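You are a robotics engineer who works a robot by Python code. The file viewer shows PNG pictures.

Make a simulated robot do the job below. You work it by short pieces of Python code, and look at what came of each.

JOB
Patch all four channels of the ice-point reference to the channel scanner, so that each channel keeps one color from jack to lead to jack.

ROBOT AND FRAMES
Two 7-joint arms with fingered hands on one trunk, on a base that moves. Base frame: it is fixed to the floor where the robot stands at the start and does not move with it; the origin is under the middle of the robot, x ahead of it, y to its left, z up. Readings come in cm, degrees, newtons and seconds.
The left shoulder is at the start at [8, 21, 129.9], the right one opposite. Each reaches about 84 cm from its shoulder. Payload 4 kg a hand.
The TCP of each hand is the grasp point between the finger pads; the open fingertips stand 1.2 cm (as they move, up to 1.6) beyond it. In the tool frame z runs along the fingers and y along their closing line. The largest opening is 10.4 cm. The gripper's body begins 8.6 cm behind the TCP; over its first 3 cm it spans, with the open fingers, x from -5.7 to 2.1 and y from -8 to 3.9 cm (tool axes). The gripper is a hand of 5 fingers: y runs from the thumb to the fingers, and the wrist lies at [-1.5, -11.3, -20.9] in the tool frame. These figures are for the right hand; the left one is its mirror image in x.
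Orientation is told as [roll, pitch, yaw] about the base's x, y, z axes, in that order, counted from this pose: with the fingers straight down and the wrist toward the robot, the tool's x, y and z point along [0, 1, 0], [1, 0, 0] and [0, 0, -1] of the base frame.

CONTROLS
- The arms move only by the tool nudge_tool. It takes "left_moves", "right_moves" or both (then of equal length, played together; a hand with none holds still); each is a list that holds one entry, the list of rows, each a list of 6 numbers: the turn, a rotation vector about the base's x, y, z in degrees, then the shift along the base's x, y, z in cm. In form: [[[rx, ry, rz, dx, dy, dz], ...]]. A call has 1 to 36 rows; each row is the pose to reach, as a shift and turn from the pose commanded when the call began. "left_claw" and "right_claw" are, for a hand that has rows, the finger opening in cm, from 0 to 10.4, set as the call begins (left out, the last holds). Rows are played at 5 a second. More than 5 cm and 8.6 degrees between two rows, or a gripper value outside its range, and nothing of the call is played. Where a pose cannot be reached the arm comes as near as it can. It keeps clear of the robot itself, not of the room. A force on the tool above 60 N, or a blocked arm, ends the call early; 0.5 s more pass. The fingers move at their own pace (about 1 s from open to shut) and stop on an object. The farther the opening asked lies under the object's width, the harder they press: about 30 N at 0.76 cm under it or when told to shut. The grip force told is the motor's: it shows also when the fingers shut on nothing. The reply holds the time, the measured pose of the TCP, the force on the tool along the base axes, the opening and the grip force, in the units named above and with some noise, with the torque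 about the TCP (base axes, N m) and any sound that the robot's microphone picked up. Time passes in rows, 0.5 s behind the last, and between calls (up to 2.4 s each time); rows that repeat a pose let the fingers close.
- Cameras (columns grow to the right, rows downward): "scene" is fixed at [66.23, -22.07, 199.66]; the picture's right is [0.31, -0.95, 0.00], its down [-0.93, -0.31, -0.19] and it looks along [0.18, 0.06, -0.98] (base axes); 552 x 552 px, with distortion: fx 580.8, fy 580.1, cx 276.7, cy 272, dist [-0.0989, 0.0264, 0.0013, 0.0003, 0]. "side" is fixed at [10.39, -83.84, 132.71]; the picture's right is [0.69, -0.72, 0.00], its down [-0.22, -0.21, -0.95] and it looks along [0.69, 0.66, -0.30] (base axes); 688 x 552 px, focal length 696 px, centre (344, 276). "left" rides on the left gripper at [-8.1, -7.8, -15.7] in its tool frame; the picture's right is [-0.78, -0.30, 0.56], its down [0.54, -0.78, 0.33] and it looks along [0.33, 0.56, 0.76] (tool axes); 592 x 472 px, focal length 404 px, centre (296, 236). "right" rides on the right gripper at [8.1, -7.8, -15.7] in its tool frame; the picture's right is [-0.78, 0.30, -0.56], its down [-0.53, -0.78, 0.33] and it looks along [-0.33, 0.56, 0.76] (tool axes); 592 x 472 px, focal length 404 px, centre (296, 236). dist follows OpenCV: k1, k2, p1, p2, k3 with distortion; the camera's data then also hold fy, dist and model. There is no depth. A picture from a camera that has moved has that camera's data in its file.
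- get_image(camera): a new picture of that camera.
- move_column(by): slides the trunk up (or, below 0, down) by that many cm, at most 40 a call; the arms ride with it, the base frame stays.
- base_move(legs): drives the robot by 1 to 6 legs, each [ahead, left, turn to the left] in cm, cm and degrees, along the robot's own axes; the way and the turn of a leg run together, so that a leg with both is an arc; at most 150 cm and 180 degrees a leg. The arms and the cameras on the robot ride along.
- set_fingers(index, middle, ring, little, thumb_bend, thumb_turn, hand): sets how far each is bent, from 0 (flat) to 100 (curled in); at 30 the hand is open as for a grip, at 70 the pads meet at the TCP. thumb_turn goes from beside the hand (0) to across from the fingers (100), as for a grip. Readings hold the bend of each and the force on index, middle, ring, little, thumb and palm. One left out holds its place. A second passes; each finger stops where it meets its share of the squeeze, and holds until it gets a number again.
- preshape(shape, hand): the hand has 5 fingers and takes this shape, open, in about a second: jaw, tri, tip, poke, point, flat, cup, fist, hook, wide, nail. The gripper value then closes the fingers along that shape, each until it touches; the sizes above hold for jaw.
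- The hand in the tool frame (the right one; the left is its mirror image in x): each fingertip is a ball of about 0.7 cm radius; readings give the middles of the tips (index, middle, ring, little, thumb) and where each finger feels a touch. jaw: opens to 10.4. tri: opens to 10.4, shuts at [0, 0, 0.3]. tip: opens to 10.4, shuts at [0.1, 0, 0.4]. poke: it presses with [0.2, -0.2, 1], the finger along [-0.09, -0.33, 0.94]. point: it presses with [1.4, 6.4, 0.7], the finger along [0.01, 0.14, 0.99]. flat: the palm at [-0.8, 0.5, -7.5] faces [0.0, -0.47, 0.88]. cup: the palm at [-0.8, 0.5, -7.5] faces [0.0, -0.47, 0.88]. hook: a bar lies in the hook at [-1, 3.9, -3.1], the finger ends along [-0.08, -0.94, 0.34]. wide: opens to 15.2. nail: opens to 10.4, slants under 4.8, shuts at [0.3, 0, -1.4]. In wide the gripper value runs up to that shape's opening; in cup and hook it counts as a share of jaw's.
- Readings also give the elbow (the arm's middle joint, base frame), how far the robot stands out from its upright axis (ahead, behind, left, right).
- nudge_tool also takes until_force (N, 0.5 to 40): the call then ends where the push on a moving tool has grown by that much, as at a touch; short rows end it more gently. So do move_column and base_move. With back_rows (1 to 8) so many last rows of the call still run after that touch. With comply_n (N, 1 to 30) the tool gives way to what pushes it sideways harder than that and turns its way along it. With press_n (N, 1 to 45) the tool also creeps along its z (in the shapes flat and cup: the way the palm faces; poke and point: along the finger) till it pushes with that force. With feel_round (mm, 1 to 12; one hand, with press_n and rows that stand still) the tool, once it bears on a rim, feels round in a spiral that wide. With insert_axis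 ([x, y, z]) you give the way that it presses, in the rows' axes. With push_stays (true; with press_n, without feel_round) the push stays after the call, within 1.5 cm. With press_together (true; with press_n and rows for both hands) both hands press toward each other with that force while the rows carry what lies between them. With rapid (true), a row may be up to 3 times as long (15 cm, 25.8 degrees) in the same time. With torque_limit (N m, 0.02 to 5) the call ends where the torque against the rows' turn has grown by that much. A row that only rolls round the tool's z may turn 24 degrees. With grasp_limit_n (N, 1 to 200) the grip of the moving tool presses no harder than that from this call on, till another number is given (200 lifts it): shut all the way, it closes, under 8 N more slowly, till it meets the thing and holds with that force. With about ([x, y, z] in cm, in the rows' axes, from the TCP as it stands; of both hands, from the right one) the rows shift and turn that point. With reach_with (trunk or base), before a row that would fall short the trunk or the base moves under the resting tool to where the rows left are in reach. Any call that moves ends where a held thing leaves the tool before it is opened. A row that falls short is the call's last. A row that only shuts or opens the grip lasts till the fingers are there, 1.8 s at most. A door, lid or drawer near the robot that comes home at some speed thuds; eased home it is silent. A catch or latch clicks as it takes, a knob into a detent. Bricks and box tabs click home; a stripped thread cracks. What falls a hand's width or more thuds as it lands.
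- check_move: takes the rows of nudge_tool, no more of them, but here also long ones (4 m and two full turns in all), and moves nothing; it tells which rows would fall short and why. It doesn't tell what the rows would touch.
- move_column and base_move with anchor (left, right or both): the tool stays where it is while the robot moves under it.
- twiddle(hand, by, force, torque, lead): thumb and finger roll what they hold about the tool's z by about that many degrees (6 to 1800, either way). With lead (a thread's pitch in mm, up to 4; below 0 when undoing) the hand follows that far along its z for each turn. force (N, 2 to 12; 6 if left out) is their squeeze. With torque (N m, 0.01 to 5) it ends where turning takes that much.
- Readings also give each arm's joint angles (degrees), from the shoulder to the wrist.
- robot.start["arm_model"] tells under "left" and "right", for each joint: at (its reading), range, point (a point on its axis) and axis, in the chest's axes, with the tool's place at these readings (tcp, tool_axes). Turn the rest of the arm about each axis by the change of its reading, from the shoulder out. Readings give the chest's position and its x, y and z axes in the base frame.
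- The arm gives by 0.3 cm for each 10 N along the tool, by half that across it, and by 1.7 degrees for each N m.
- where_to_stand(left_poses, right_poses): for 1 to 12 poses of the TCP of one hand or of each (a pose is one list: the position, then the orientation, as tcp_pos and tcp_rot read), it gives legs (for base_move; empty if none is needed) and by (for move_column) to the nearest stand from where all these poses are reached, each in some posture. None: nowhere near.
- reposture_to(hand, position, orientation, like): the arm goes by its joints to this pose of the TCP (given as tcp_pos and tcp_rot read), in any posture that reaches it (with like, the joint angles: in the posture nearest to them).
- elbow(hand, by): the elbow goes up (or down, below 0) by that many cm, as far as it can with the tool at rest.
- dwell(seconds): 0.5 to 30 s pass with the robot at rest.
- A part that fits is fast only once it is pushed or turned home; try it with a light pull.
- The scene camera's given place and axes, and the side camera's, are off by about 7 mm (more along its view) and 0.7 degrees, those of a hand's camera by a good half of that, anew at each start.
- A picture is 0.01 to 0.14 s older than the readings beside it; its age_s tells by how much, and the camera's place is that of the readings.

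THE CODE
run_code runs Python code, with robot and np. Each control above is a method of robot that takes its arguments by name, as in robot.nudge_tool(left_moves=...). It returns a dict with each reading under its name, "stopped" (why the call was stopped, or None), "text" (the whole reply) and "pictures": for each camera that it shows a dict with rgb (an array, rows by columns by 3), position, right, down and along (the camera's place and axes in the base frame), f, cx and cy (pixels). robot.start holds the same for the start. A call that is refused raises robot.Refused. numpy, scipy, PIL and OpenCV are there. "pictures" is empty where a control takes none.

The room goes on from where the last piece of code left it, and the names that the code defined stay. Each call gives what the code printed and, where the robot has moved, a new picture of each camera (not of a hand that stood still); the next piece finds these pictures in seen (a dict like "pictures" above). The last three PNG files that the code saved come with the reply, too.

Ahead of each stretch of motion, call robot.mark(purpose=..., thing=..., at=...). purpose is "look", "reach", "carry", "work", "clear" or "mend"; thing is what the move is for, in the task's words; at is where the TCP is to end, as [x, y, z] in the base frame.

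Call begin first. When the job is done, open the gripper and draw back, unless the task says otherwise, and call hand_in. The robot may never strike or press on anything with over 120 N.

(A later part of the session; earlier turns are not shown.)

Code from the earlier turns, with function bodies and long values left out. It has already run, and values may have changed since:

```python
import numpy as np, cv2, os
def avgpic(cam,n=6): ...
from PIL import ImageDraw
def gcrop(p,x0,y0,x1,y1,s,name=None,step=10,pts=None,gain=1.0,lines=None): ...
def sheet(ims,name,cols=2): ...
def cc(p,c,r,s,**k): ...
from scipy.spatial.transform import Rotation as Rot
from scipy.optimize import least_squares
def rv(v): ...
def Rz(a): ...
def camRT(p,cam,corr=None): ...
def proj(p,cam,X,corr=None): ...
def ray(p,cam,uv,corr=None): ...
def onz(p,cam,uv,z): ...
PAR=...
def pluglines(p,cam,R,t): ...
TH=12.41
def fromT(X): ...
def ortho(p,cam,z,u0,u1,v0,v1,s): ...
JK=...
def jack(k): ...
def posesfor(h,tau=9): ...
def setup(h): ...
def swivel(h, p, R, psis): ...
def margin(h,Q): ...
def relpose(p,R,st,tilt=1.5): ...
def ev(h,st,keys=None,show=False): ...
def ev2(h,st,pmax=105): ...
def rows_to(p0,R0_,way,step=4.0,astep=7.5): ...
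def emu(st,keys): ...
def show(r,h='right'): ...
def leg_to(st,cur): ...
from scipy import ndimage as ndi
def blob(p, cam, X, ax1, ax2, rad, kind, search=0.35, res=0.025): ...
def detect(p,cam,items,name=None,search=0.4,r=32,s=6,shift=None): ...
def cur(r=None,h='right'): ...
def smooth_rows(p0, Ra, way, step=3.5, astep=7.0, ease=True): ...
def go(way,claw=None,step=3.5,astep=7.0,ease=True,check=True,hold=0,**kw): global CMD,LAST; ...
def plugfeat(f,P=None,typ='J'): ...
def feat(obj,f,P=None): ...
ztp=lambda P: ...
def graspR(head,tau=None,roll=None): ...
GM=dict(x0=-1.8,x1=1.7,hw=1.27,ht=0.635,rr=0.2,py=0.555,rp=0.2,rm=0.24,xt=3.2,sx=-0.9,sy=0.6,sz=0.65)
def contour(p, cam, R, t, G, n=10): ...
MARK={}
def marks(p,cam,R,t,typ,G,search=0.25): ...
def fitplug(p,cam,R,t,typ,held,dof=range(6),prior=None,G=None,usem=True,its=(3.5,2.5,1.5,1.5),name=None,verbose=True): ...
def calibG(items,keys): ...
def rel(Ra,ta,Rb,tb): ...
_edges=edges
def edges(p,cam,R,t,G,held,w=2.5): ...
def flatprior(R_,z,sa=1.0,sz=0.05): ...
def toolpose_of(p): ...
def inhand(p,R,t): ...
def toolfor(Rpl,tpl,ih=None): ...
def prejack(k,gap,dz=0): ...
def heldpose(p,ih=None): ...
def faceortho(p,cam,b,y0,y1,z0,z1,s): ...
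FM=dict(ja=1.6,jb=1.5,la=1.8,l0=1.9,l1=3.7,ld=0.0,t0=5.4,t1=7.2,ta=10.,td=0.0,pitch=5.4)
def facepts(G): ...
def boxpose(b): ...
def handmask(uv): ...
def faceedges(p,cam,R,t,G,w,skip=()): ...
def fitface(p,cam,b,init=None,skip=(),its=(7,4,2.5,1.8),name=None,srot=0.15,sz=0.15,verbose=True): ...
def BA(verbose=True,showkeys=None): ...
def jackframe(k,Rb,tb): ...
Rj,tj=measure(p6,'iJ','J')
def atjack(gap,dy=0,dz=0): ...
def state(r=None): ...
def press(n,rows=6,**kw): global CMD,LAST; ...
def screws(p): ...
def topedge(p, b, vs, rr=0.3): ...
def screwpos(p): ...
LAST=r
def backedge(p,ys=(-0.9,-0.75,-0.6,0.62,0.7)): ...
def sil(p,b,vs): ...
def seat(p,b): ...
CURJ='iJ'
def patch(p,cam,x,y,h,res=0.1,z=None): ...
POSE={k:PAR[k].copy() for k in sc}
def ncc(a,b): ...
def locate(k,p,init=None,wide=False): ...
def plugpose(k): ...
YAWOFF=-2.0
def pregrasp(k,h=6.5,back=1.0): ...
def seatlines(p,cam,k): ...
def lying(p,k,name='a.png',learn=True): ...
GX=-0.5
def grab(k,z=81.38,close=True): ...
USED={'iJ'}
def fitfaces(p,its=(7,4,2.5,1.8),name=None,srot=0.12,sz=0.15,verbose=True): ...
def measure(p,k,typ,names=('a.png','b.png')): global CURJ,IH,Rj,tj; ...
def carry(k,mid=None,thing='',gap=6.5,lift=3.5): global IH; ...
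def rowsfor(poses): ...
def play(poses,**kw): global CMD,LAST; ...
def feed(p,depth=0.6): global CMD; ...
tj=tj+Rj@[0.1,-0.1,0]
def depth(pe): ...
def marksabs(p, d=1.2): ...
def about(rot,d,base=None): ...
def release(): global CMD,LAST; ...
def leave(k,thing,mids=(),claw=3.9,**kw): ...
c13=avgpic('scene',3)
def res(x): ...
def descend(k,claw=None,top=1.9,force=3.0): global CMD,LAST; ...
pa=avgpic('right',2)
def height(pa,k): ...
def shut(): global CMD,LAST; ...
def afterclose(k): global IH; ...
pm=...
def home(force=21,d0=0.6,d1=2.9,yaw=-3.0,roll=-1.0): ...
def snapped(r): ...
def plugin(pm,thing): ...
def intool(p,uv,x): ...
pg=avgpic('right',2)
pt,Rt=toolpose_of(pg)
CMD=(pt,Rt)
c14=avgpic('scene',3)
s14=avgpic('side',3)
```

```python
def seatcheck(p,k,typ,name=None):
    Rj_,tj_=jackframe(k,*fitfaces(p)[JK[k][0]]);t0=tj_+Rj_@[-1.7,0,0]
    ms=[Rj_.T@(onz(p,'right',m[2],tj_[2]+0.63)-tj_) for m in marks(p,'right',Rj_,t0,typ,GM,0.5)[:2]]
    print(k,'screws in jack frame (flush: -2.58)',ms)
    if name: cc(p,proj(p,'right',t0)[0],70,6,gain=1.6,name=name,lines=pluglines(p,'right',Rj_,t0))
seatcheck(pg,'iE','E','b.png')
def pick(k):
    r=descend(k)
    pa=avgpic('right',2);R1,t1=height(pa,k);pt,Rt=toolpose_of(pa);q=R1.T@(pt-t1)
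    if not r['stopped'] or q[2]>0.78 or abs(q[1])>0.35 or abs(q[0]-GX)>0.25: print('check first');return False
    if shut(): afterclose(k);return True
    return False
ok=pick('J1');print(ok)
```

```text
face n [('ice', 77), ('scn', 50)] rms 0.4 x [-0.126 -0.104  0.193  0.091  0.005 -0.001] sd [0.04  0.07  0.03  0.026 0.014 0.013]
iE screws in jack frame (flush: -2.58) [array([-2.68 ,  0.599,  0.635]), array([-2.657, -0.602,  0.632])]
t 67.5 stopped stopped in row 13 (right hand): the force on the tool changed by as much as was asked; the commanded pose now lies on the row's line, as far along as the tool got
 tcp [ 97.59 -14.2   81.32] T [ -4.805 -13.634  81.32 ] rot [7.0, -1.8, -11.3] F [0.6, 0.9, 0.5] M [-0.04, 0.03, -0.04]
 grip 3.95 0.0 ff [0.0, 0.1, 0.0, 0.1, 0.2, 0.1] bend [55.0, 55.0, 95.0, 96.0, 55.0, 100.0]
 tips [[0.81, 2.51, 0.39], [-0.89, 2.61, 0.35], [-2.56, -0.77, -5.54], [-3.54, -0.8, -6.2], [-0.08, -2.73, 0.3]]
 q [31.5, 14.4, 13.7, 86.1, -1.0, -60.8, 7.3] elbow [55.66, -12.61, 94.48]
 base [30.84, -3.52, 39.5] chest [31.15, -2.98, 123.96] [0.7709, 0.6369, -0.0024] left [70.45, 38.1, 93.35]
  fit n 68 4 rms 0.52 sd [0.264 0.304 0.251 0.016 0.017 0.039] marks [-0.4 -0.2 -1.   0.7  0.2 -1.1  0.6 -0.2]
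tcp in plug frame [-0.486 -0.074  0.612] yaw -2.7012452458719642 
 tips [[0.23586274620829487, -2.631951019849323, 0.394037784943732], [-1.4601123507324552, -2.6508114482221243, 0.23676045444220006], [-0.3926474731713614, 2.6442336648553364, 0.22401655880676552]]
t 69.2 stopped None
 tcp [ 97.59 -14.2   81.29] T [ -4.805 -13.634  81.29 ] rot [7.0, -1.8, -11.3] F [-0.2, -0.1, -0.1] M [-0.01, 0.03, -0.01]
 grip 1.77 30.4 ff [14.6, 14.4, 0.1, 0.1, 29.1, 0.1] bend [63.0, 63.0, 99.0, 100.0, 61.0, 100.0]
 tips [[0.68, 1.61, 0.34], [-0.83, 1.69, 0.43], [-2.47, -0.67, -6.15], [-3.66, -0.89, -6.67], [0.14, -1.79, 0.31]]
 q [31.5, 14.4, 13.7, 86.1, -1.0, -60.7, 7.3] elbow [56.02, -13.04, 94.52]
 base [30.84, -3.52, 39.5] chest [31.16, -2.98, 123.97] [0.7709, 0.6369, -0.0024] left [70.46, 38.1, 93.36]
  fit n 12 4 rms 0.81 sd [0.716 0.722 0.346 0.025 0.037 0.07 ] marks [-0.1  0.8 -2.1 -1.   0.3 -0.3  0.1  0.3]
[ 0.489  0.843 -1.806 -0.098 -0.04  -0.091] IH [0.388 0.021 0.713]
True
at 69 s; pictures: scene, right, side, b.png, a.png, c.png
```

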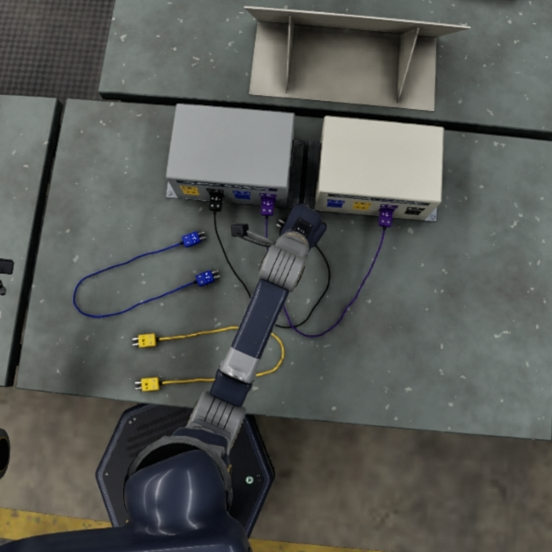

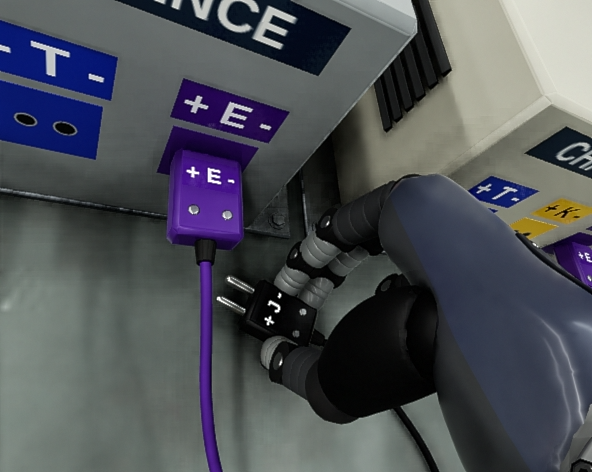

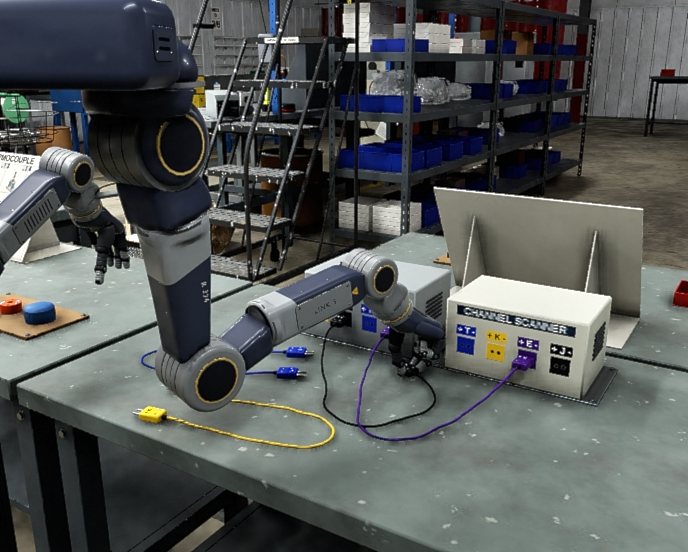

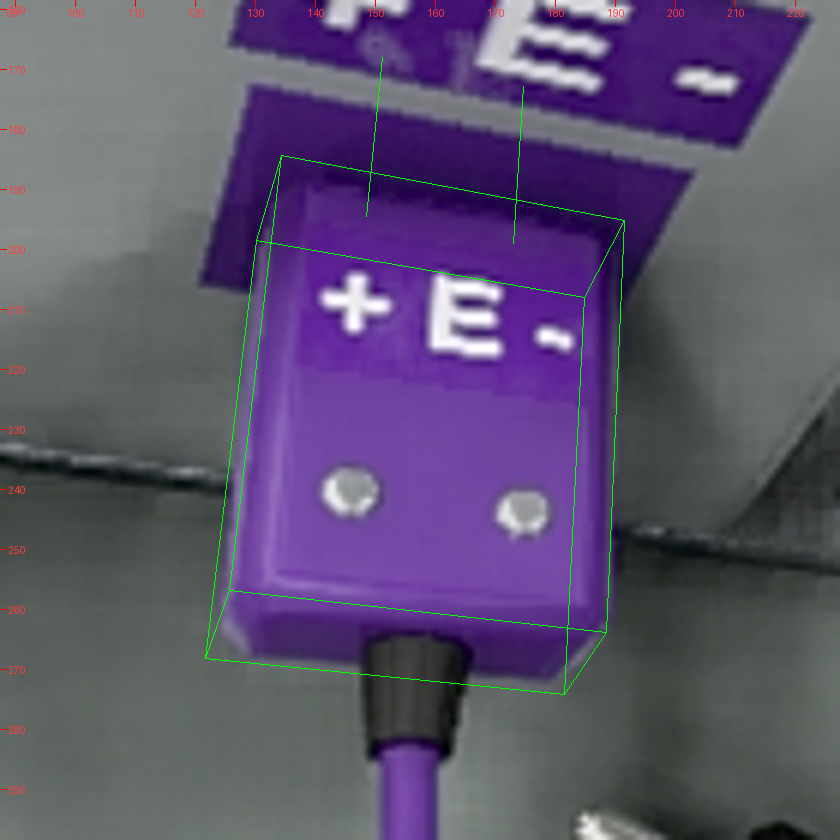

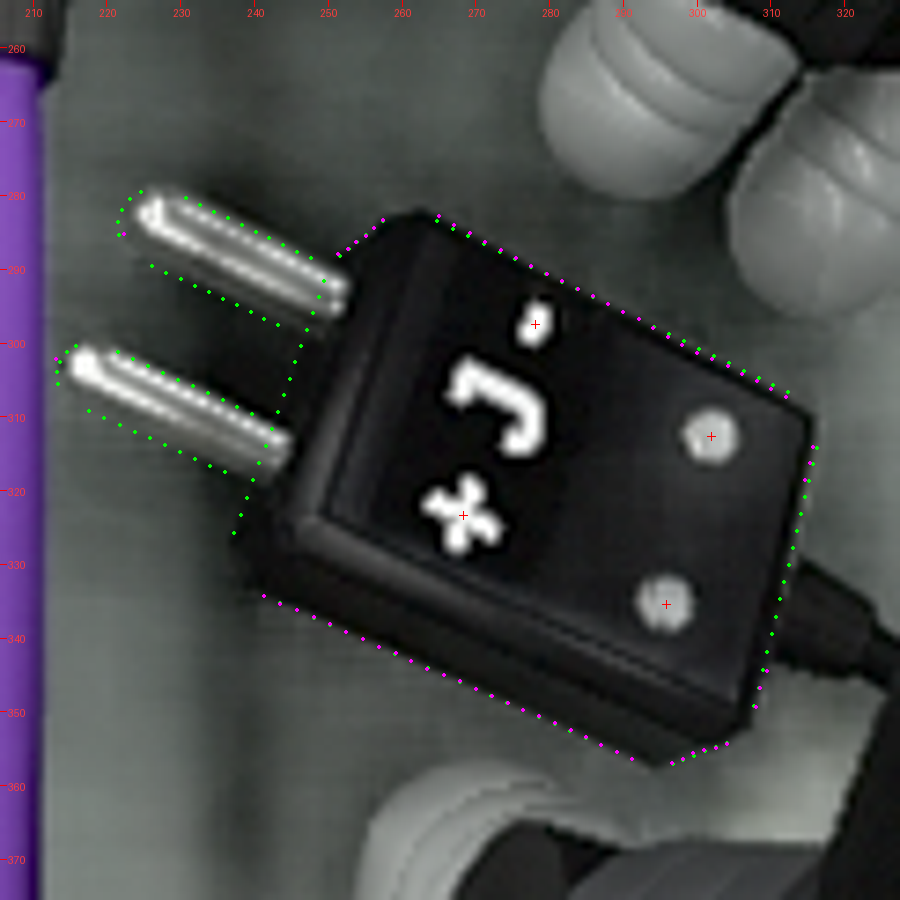

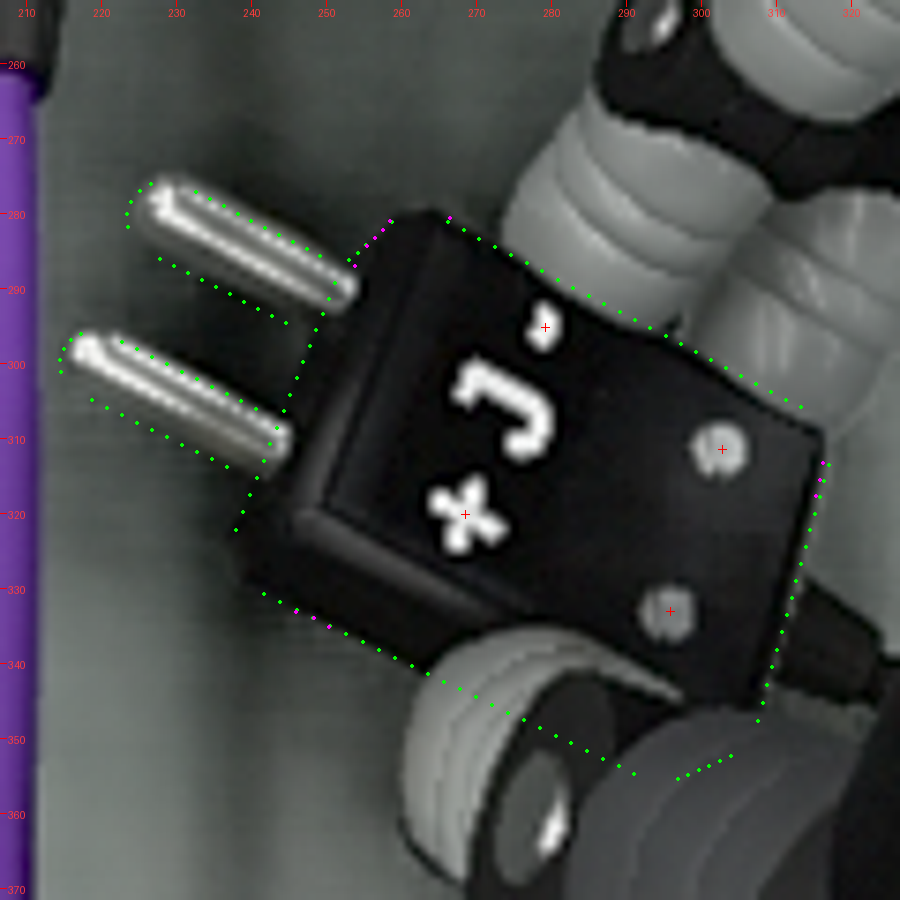

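```python
def carry2(k,mids,thing,gap=6.5,step=3.3,dz=0.05):
    tgt=prejack(k,gap,dz)
    robot.mark(purpose='carry',thing=thing,at=[float(x) for x in prejack(k,-1.5)[0]])
    p,R=CMD;w=Rot.from_matrix(tgt[1]@R.T).as_rotvec(degrees=True)
    return go([(fromT([u,v,z]),rv(w*f)@R) for f,u,v,z in mids]+[tgt],step=step)
r=carry2('sJ',[(0,-5.8,-14.3,84.3),(0.45,-9,-22,89.5),(0.85,-10,-33,90.5),(1,-10.2,-37.6,88.5)],'plug of the black lead to the black jack of the channel scanner')
if not r['stopped']:
    pm=avgpic('right',3);measure(pm,'sJ','J')
```

```text
rows 13 err [-0.088  0.111 -0.079] [-0.283  0.021  0.36 ]
t 72.3 stopped None
 tcp [ 97.41 -39.03  86.05] T [-10.317 -37.846  86.05 ] rot [7.7, -2.5, -78.0] F [0.1, -0.2, -0.1] M [0.03, 0.01, -0.01]
 grip 1.73 29.7 ff [13.9, 15.0, 0.1, 0.0, 29.0, 0.0] bend [63.0, 63.0, 100.0, 100.0, 61.0, 100.0]
 tips [[0.9, 1.57, 0.42], [-0.65, 1.76, 0.43], [-2.52, -0.54, -6.56], [-3.75, -0.68, -7.07], [-0.01, -1.68, 0.23]]
 q [43.2, 33.1, 24.8, 72.3, -39.6, -71.7, 54.1] elbow [65.29, -14.23, 97.56]
 base [30.84, -3.52, 39.5] chest [31.17, -3.02, 123.97] [0.7709, 0.6369, -0.0023] left [70.44, 38.11, 93.36]
  fit n 42 4 rms 0.81 sd [1.212 0.722 0.429 0.019 0.027 0.052] marks [-0.6  1.4 -0.5  0.3  0.8 -1.9  4.3 -2.3]
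 plug change in hand [-1.134 -0.362  0.547  0.044  0.022  0.078]
  face n [('scn', 26)] rms 1.2 x [ 0.008  0.025  0.243  0.183  0.071 -0.679] sd [0.109 0.099 0.104 0.041 0.052 0.076]
 plug in jack frame: rot [-1.392 -0.44   0.626] tip mid [-6.497  0.033  0.714]  jack vs model [ 0.212  0.091 -0.683]
 picture pose - reading [ 0.233 -0.101 -0.039] [ 0.057 -0.128 -0.039]  reading - cmd [-0.062  0.127 -0.079]
at 72 s; pictures: scene, right, side, a.png, b.png
```

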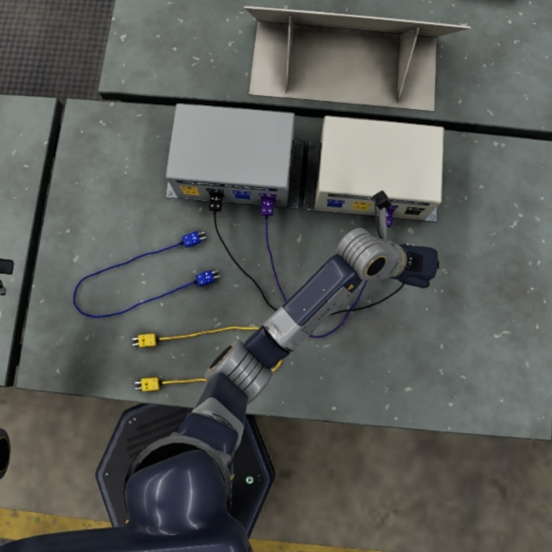

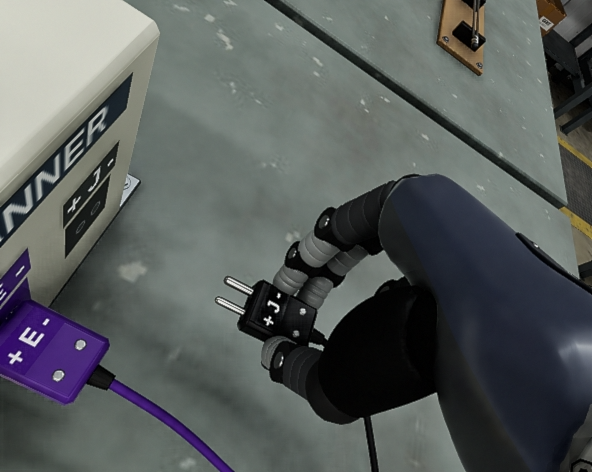

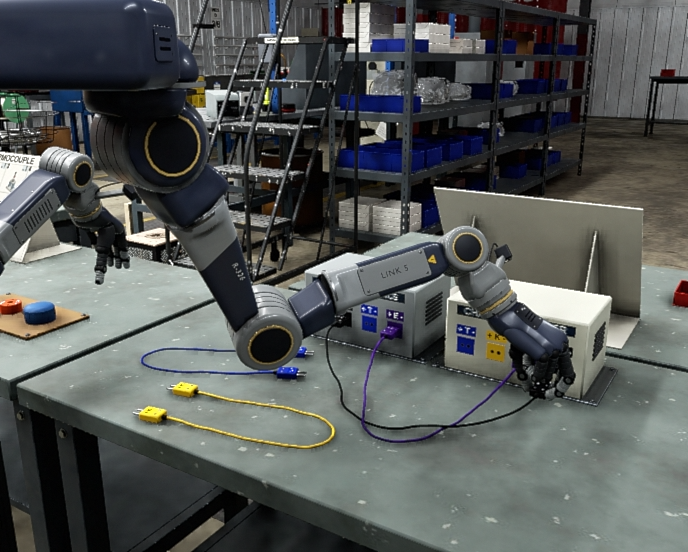

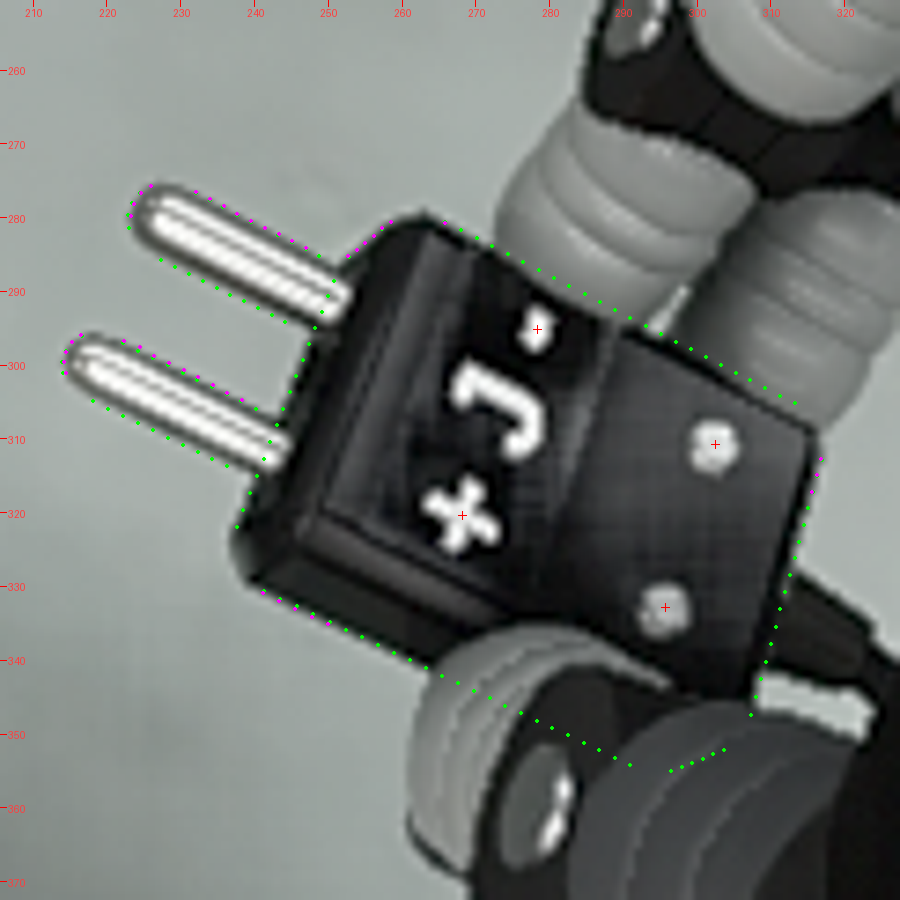

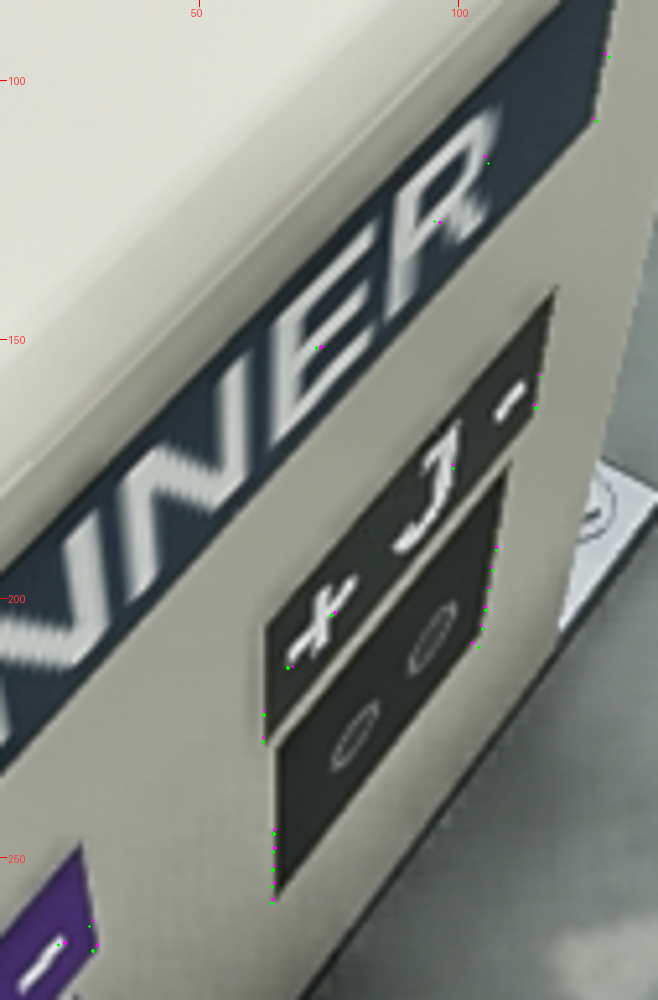

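```python
MARK['J']={'p':(0.595,0.65),'m':(0.535,-0.767)}
def edges(p,cam,R,t,G,held,w=2.5):
    E,C=_edges(p,cam,R,t,G,held,w);o=[]
    for e in E:
        if e[4][0]!='b':
            d=(e[1]-proj(p,cam,R@C[e[0]][0]+t)[0])@e[2]
            if d<-1.1 or e[3]>125: continue
        o.append(e)
    return o,C
def fitfaces(p,its=(3,2.5,1.8,1.8),name=None,srot=0.12,sz=0.15,verbose=True):
    cam='right';Rc,tc=camRT(p,cam);Rt=Rz(TH)
    def pose(x,b):
        Rb,tb=boxpose(b);D=rv(x[:3]);return D@Rb,tc+D@(tb-tc)+Rt@x[3:]
    def run(x,its):
        for w in its:
            data=[]
            for b in('ice','scn'):
                skip=[f'j{JK[k][1]}' for k in USED if JK[k][0]==b]
                E,X,tags=faceedges(p,cam,*pose(x,b),FM,w,skip)
                if len(E)>3: data.append((b,X[[e[0] for e in E]],np.array([e[1] for e in E]),np.array([e[2] for e in E])))
            def res(x):
                rr=[]
                for b,X,U,N in data:
                    R1,t1=pose(x,b);r=(((proj(p,cam,X@R1.T+t1)-U)*N).sum(1)+PAR['bias'][0])/0.5;c=max(1.5,w*0.8)
                    rr.append(np.sign(r)*np.sqrt(np.log1p((r/c)**2))*c)
                return np.concatenate(rr+[x[:3]/srot,x[3:]/[0.4,0.4,sz]])
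            s=least_squares(res,x);x=s.x
        return (np.abs(s.fun[:-6])<0.9).sum(),s,data
    c=[run(np.array([0,0,0,u,v,0.]),its[:2]) for u in(-0.4,-0.2,0,0.2,0.4) for v in(-0.15,0.15)]
    n,s,data=run(max(c,key=lambda a:a[0])[1].x,its[2:]);x=s.x
    if verbose: print('  face n',[(d[0],len(d[1])) for d in data],'inl',n,'rms',np.sqrt(np.mean(s.fun**2)).round(2),'x',s.x,'sd',np.sqrt(np.diag(np.linalg.inv(s.jac.T@s.jac))))
    if name:
        u=np.concatenate([proj(p,cam,d[1]@pose(x,d[0])[0].T+pose(x,d[0])[1]) for d in data]);U=np.concatenate([d[2] for d in data])
        x0,y0=np.maximum(u.min(0)-10,0).astype(int);x1,y1=(u.max(0)+10).astype(int);s_=min(1000/(x1-x0),1000/(y1-y0))
        im=gcrop(p,x0,y0,x1,y1,s_,gain=1.3,step=50);d=ImageDraw.Draw(im)
        for arr,c in((u,(0,255,0)),(U,(255,0,255))):
            for q in arr: a,b_=(q[0]+.5-x0)*s_,(q[1]+.5-y0)*s_;d.ellipse([a-1.2,b_-1.2,a+1.2,b_+1.2],fill=c)
        im.save(name)
    return {b:pose(x,b) for b in('ice','scn')}
measure(pm,'sJ','J')
```

```text
fit n 65 4 rms 0.45 sd [0.637 0.506 0.244 0.018 0.026 0.049] marks [-0.6  0.7 -0.6  0.1  0.5 -0.3  1.1 -2.6]
 plug change in hand [ 0.545  0.171 -0.289  0.003  0.002  0.006]
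  face n [('scn', 62)] inl 61 rms 0.44 x [-0.088  0.009  0.016  0.308 -0.057 -0.026] sd [0.099 0.068 0.074 0.031 0.036 0.047]
 plug in jack frame: rot [-0.749 -0.277  0.563] tip mid [-6.584  0.165  0.043]  jack vs model [ 0.302 -0.081 -0.015]
 picture pose - reading [ 0.233 -0.101 -0.039] [ 0.057 -0.128 -0.039]  reading - cmd [-0.062  0.127 -0.079]
at 72 s; pictures: a.png, b.png
```

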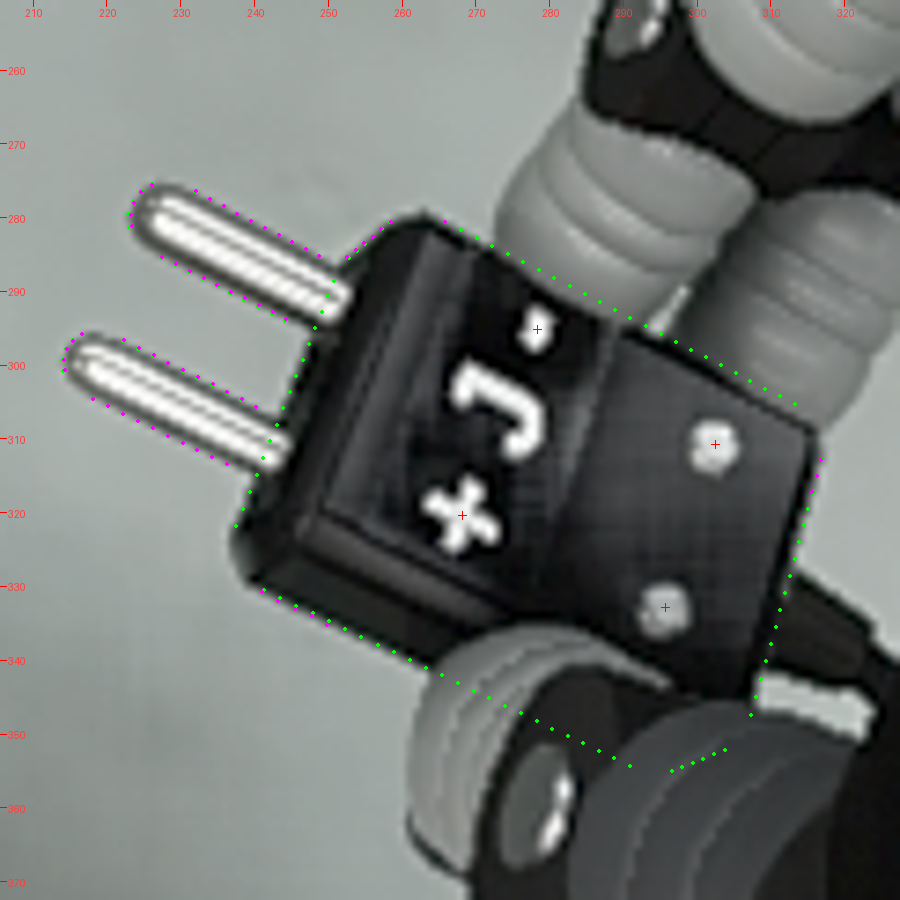

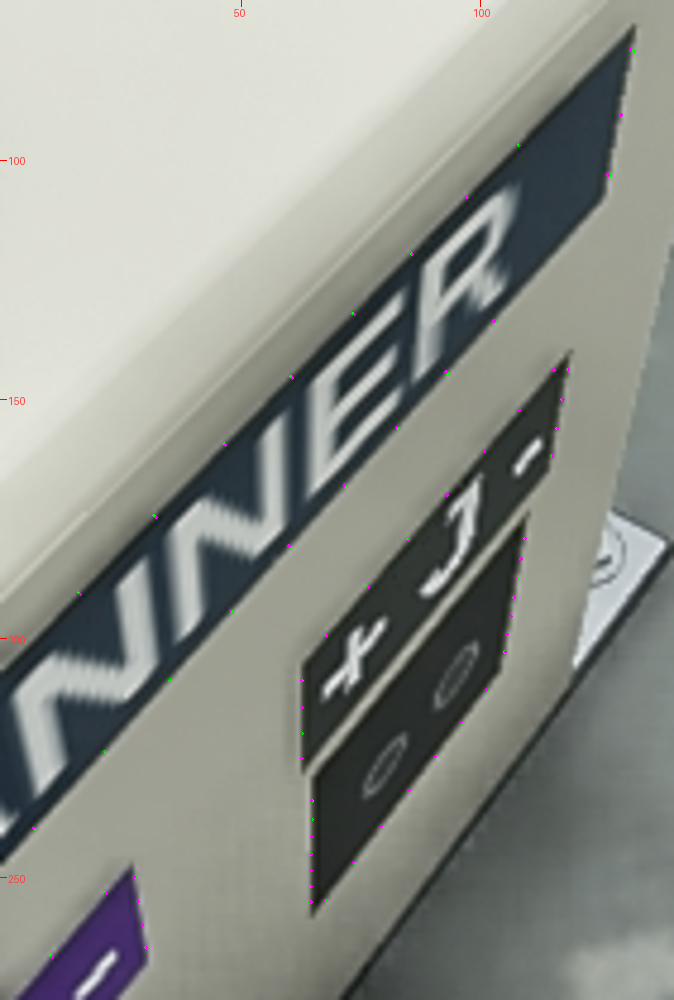

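```python
_home=home
def home(force=21,d0=0.6,d1=2.7,yaw=-3.0,roll=-1.0): return _home(force,d0,d1,yaw,roll)
r,pe=plugin(pm,'push the black plug into the black jack of the channel scanner')
```

```text
t 76.2 stopped None
 tcp [104.42 -37.94  86.06] T [ -3.236 -38.287  86.06 ] rot [7.4, -1.5, -78.6] F [-2.7, -1.7, 0.4] M [-0.03, 0.02, 0.01]
 grip 1.65 30.0 ff [11.7, 11.0, 0.0, 0.0, 22.7, 0.0] bend [63.0, 64.0, 100.0, 100.0, 62.0, 100.0]
 tips [[0.87, 1.57, 0.34], [-1.02, 1.46, 0.42], [-2.54, -0.43, -6.61], [-3.73, -0.62, -7.1], [-0.11, -1.85, 0.2]]
 q [44.7, 45.9, 22.5, 51.8, -45.4, -68.7, 62.6] elbow [70.45, -15.24, 101.68]
 base [30.84, -3.52, 39.4] chest [31.04, -2.93, 123.93] [0.7712, 0.6366, -0.002] left [70.53, 38.04, 93.32]
 => tip in jack frame [ 0.26  -0.193  0.067] rot [ 0.228  0.149 -0.006] F [-3.001 -1.085  0.397] M [-0.025  0.026  0.01 ]
["right joints allow a turn about the tool's z of: [40.0, -130.0]"]
t 78.6 stopped stopped in row 8 (right hand): the force on the tool changed by as much as was asked; the commanded pose now lies on the row's line, as far along as the tool got
 tcp [105.53 -37.69  86.1 ] T [ -2.099 -38.282  86.1  ] rot [7.2, -2.7, -81.8] F [-5.7, -2.3, 2.4] M [0.01, -0.01, -0.03]
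 grip 1.65 29.7 ff [14.8, 14.3, 0.1, 0.0, 28.3, 0.1] bend [64.0, 63.0, 100.0, 100.0, 62.0, 100.0]
 tips [[0.7, 1.59, 0.42], [-0.9, 1.62, 0.43], [-2.54, -0.43, -6.61], [-3.73, -0.62, -7.1], [-0.64, -1.67, 0.2]]
 q [44.6, 49.0, 21.3, 45.8, -49.3, -69.3, 69.6] elbow [71.54, -15.15, 102.9]
 base [30.85, -3.52, 39.5] chest [31.0, -3.01, 123.89] [0.7706, 0.6373, -0.0012] left [70.51, 38.21, 93.44]
 => tip in jack frame [ 1.388 -0.406  0.094] rot [-0.957  0.399 -3.215] F [-6.061 -1.034  2.396] M [ 0.008 -0.012 -0.03 ]
["right joints allow a turn about the tool's z of: [30.0, -130.0]", "stopped in row 8 (right hand): the force on the tool changed by as much as was asked; the commanded pose now lies on the row's line, as far along as the tool got"]
[('s+', array([-3.245,  0.506,  0.629])), ('s-', array([-3.234, -0.265,  0.628]))]
at 79 s; pictures: scene, right, side, a.png
```

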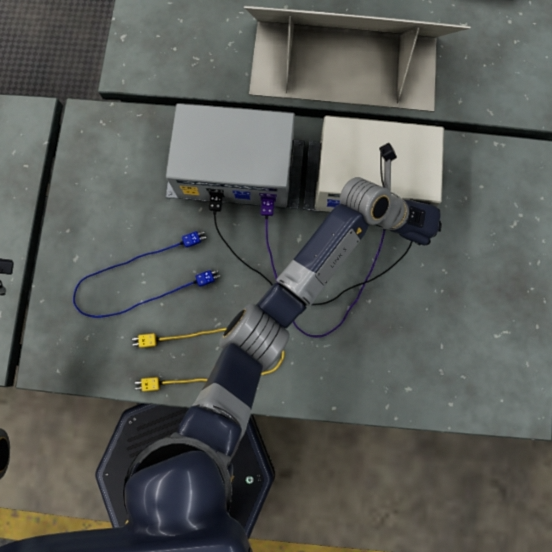

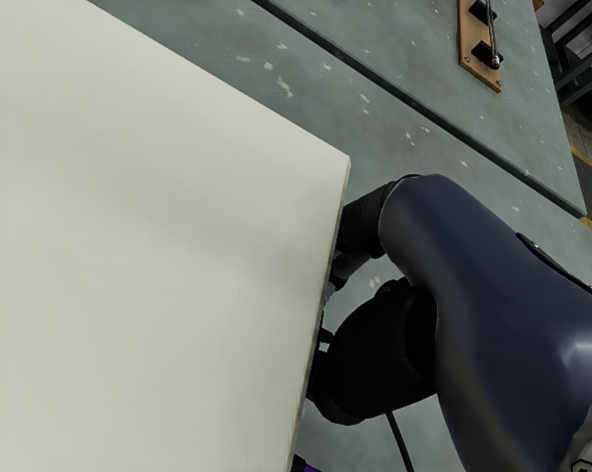

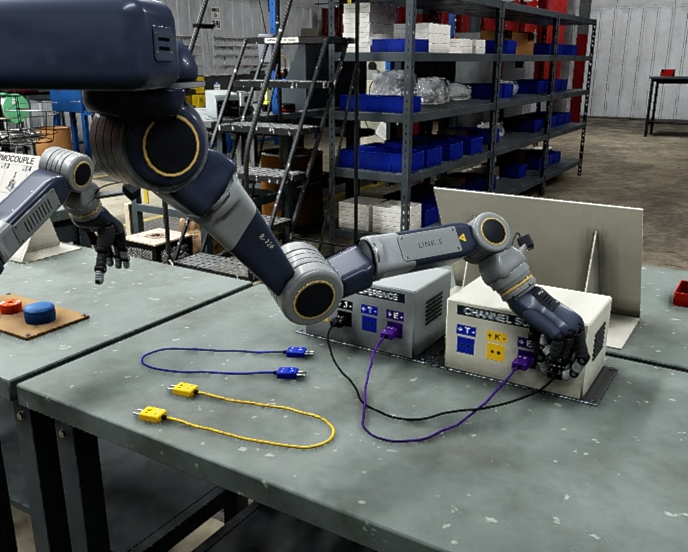

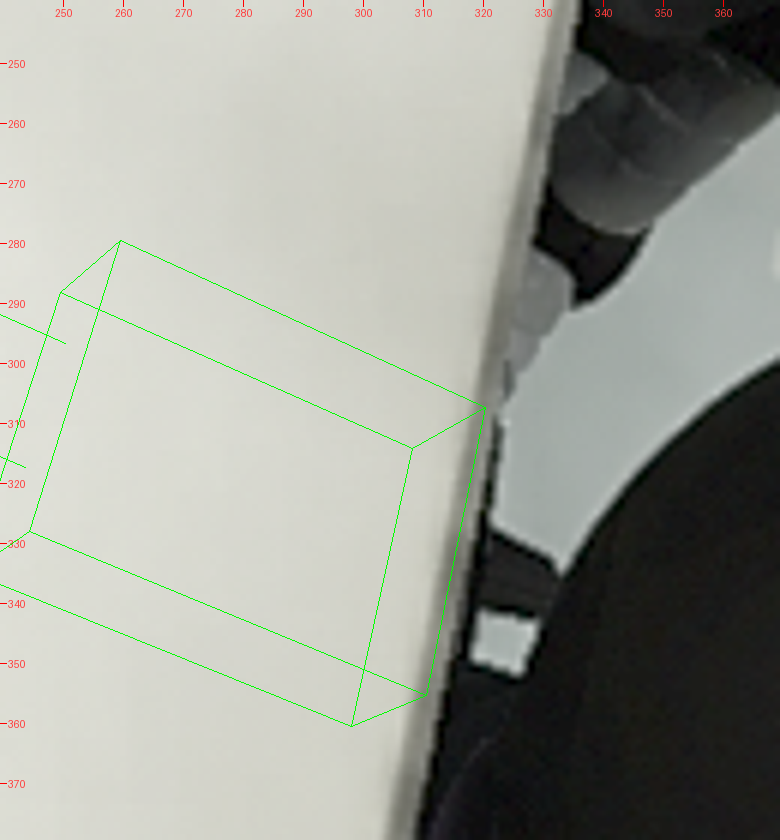

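```python
us,o=sil(pe,'scn',np.array([-1.5,-1,-0.5,0,0.5,1,1.5])-8.1);print(us[::10]);print(o[:,::10].round().astype(int))
def backedge2(p,ys):
    Rc,tc=camRT(p,'right');c=Rj.T@(tc-tj);o=[];img=p['rgb'].astype(np.float32)
    for y in ys:
        us=np.arange(-4.6,-3.1,0.005);zc=GM['ht']-GM['rr'];X=np.c_[us,np.full(len(us),y),np.full(len(us),zc)]@Rj.T+tj
        q=proj(p,'right',X);pr=ndi.map_coordinates(img.min(2),[q[:,1],q[:,0]],order=3,mode='nearest');g=-np.gradient(ndi.gaussian_filter1d(pr,6))
        k=g.argmax();th_=np.arctan2(c[0]-us[k],c[2]-zc);o.append(us[k]+GM['rr']/np.cos(th_)-GM['rr'])
    return np.array(o)
ys=np.arange(-1.2,1.1,0.15);print(ys);print(backedge2(pe,ys),Rj.T@(tj-jack(CURJ)))
se=avgpic('side',3);cc(se,proj(se,'side',jack('sJ'))[0]+[-5,3],26,17,gain=1.8,name='b.png',lines=seatlines(se,'side','sJ'))
```

```text
[-0.35 -0.3  -0.25 -0.2  -0.15 -0.1  -0.05  0.    0.05  0.1   0.15  0.2   0.25  0.3   0.35  0.4   0.45]
[[ 10  10  11  11  12  15  15  13  15  15  17 105 117 124 174 188 189]
 [  9  12  11   9   9   9   9   9   8   7   7  70  86  85 164 177 182]
 [  8   8   8   8   7   8   8   7   7   4  10  94  94 102 163 173 177]
 [  3   3   2   3   3   3   2   2   2   1  23  98  94  99 158 167 174]
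 [ 10  10   6   7   9  10   8   5  19  52  45  76  81  88 149 165 170]
 [ 32  30  27  25  22  20  18  16  13  10  19  90  81  93 150 156 163]
 [127  11   2   3   1   2  21  40  50  63  51  78  74  82 136 149 156]]
[-1.2  -1.05 -0.9  -0.75 -0.6  -0.45 -0.3  -0.15 -0.    0.15  0.3   0.45  0.6   0.75  0.9   1.05]
[-3.81  -3.825 -3.815 -3.835 -3.855 -3.845 -4.515 -3.84  -3.885 -3.875 -4.332 -3.914 -3.919 -3.909 -3.835 -3.621] [ 0.302 -0.081 -0.015]
at 79 s; pictures: b.png
```

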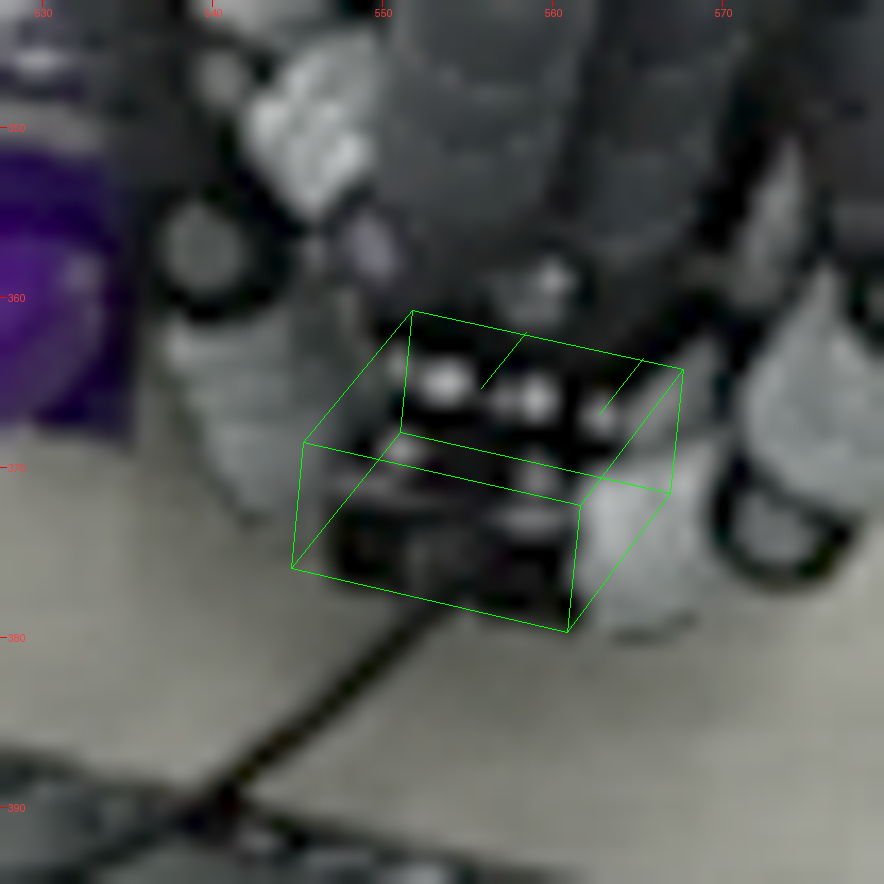

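```python
CMD=cur()
poses=[about([0,0,-0.7],[0.0,0.15,0.03]),about([0,0,-1.5],[0.2,0.28,0.06])]+[about([0,0,-1.5],[d,0.28,0.06]) for d in(0.45,0.7,0.9,1.1,1.25)]
r=play(poses,until_force=17)
se=avgpic('side',2);cc(se,proj(se,'side',jack('sJ'))[0]+[-5,3],26,17,gain=1.8,name='b.png',lines=seatlines(se,'side','sJ'))
```

```text
t 80.3 stopped None
 tcp [106.08 -37.36  86.14] T [ -1.49  -38.078  86.14 ] rot [6.7, -2.7, -84.3] F [-17.9, -8.0, 2.1] M [0.0, 0.08, -0.21]
 grip 1.69 30.1 ff [15.6, 15.7, 0.1, 0.0, 27.9, 0.0] bend [63.0, 63.0, 100.0, 100.0, 62.0, 100.0]
 tips [[0.7, 1.59, 0.42], [-0.9, 1.62, 0.43], [-2.54, -0.43, -6.61], [-3.73, -0.62, -7.1], [-0.69, -1.61, 0.17]]
 q [44.5, 51.5, 20.7, 41.3, -51.4, -70.4, 73.9] elbow [72.55, -15.56, 103.99]
 base [30.83, -3.52, 39.4] chest [30.75, -3.01, 123.93] [0.7714, 0.6364, 0.0003] left [70.39, 38.07, 93.49]
 => tip in jack frame [ 1.976 -0.364  0.102] rot [-0.914  0.923 -5.734] F [-19.196  -3.998   2.085] M [ 0.017  0.078 -0.21 ]
["right joints allow a turn about the tool's z of: [20.0, -130.0]", 'heard: snap']
at 80 s; pictures: scene, right, side, b.png
```

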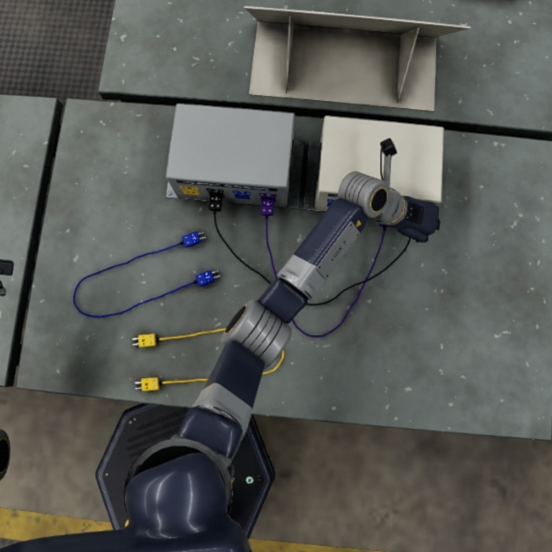

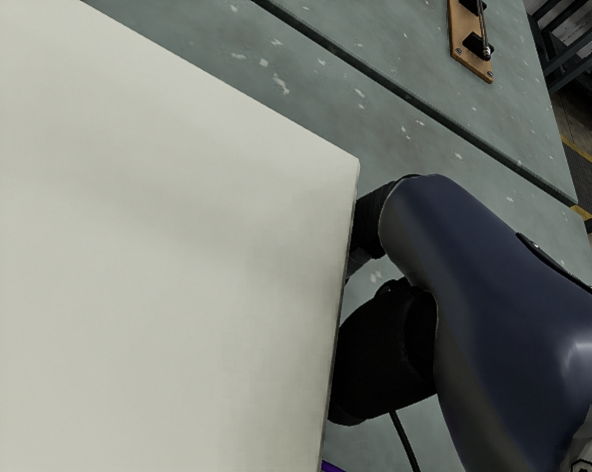

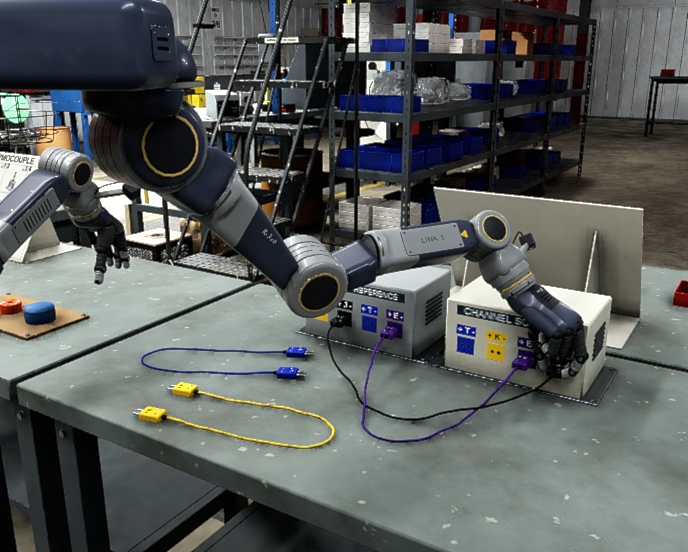

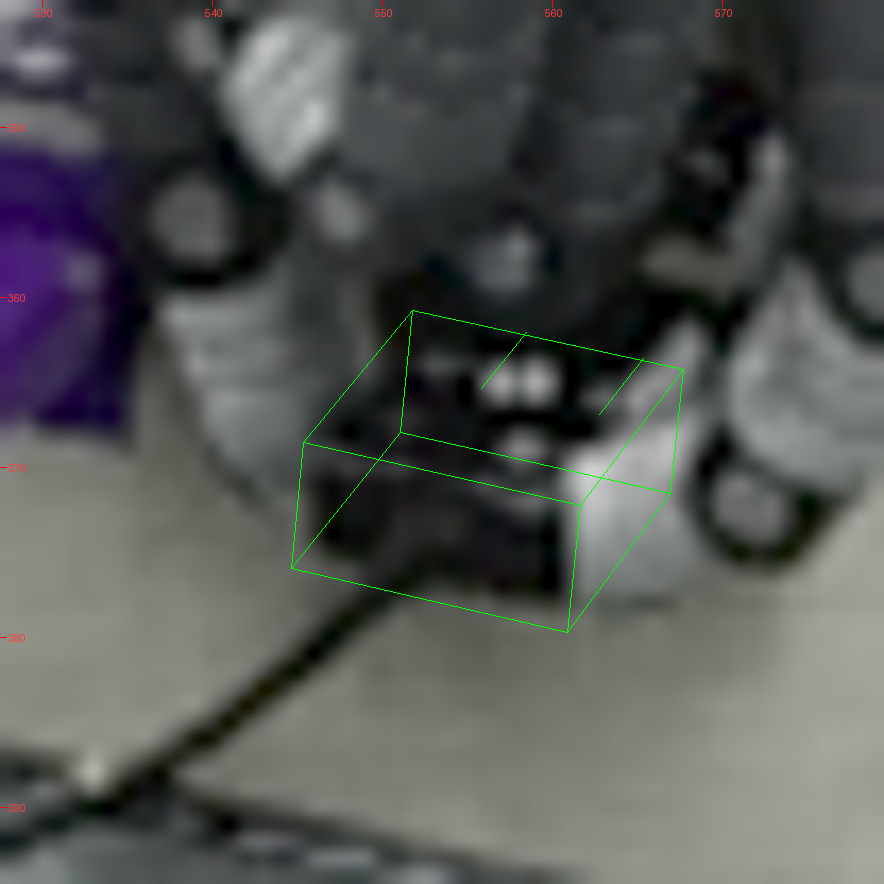

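```python
USED.add('sJ')
c15=avgpic('scene',3)
for k in('T1','T2','K1','K2'): locate(k,c15,wide=True)
def chk(way,st=None,start=None):
    # st=(du,dv,turn,dz): emulate the robot standing elsewhere
    p0,Ra=cur()
    if st is not None:
        b=np.r_[LAST['robot x, y, heading'][:2],0];b2=b+Rz(TH)@[st[0],st[1],0];D=Rz(-st[2])
        way=[(b+D@(p-b2)-[0,0,st[3]],D@R) for p,R in way]
    return robot.check_move(right_moves=[rows_to(p0,Ra,way,12,18)])['text'].split('\n')[0]
def gp(k,h=0):
    Rp,tp=plugpose(k);return tp+Rp@[GX,0,0.55+h],graspR(POSE[k][2]+YAWOFF)
def jp(k,gap): return prejack(k,gap)
mid=(fromT([-12,-20,92]),graspR(TH-20))
for st in(None,(0,0,0,-5),(0,0,0,-9),(4,2,8,0)):
    print(st,'T1',chk([mid,gp('T1',4),gp('T1'),gp('T1',5),jp('iT',6.5),jp('iT',-2.7)],st))
    print(st,'T2',chk([mid,jp('iT',6.5),gp('T2',4),gp('T2'),gp('T2',5),jp('sT',6.5),jp('sT',-2.7)],st))
mid=(fromT([-14,-15,92]),graspR(TH+20))
for st in(None,(0,0,0,8),(0,0,0,16),(0,0,0,22),(0,-8,-10,0),(-6,-8,-10,0),(-10,-10,-10,0),(0,-6,-15,6)):
    print(st,'K2',chk([mid,gp('K2',5),gp('K2')],st));print('     iK',chk([mid,jp('iK',6.5),jp('iK',-2.7)],st)[:110],'| K1',chk([mid,gp('K1',5),gp('K1')],st)[:60])
```

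```text
T1 [ 89.05    5.626 -51.99 ] T [-8.884  7.564] -64.4 ncc 0.987
T2 [ 81.976   0.112 -51.615] T [-16.979   3.699] -64.0 ncc 0.989
K1 [ 65.946   7.353 114.369] T [-31.077  14.215] 102.0 ncc 0.997
K2 [ 57.737   3.688 114.242] T [-39.882  12.4  ] 101.8 ncc 0.998
None T1 right hand would fall short: row 6 (row 6: joint 7 at its end (1 is at the shoulder); short by 2.1 cm and 0.0 degrees; another posture of the arm reaches the last pose; with reach_with the robot looks for a place from which the rows are in reach)
None T2 every row is in reach
(0, 0, 0, -5) T1 every row is in reach
(0, 0, 0, -5) T2 every row is in reach
(0, 0, 0, -9) T1 every row is in reach
(0, 0, 0, -9) T2 every row is in reach
(4, 2, 8, 0) T1 every row is in reach
(4, 2, 8, 0) T2 every row is in reach
None K2 every row is in reach
     iK every row is in reach | K1 every row is in reach
(0, 0, 0, 8) K2 every row is in reach
     iK every row is in reach | K1 every row is in reach
(0, 0, 0, 16) K2 every row is in reach
     iK right hand would fall short: row 7 (row 7: joint 4 at its end (1 is at the shoulder); short by 2.4 cm and 0.0  | K1 every row is in reach
(0, 0, 0, 22) K2 every row is in reach
     iK right hand would fall short: row 7 (row 7: joint 4 at its end (1 is at the shoulder); short by 7.9 cm and 0.0  | K1 every row is in reach
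(0, -8, -10, 0) K2 every row is in reach
     iK right hand would fall short: row 8 (row 8: joint 4 at its end (1 is at the shoulder); short by 3.1 cm and 0.0  | K1 every row is in reach
(-6, -8, -10, 0) K2 every row is in reach
     iK right hand would fall short: row 8 (row 8: joint 4 at its end (1 is at the shoulder); short by 9.2 cm and 0.0  | K1 every row is in reach
(-10, -10, -10, 0) K2 every row is in reach
     iK right hand would fall short: row 7, 8 (row 7: joint 4 at its end (1 is at the shoulder); short by 4.6 cm and 5 | K1 every row is in reach
(0, -6, -15, 6) K2 every row is in reach
     iK right hand would fall short: row 7, 8 (row 7: the arm would meet the other arm; short by 3.0 cm and 3.0 degree | K1 every row is in reach
at 80 s; pictures: scene, side
```

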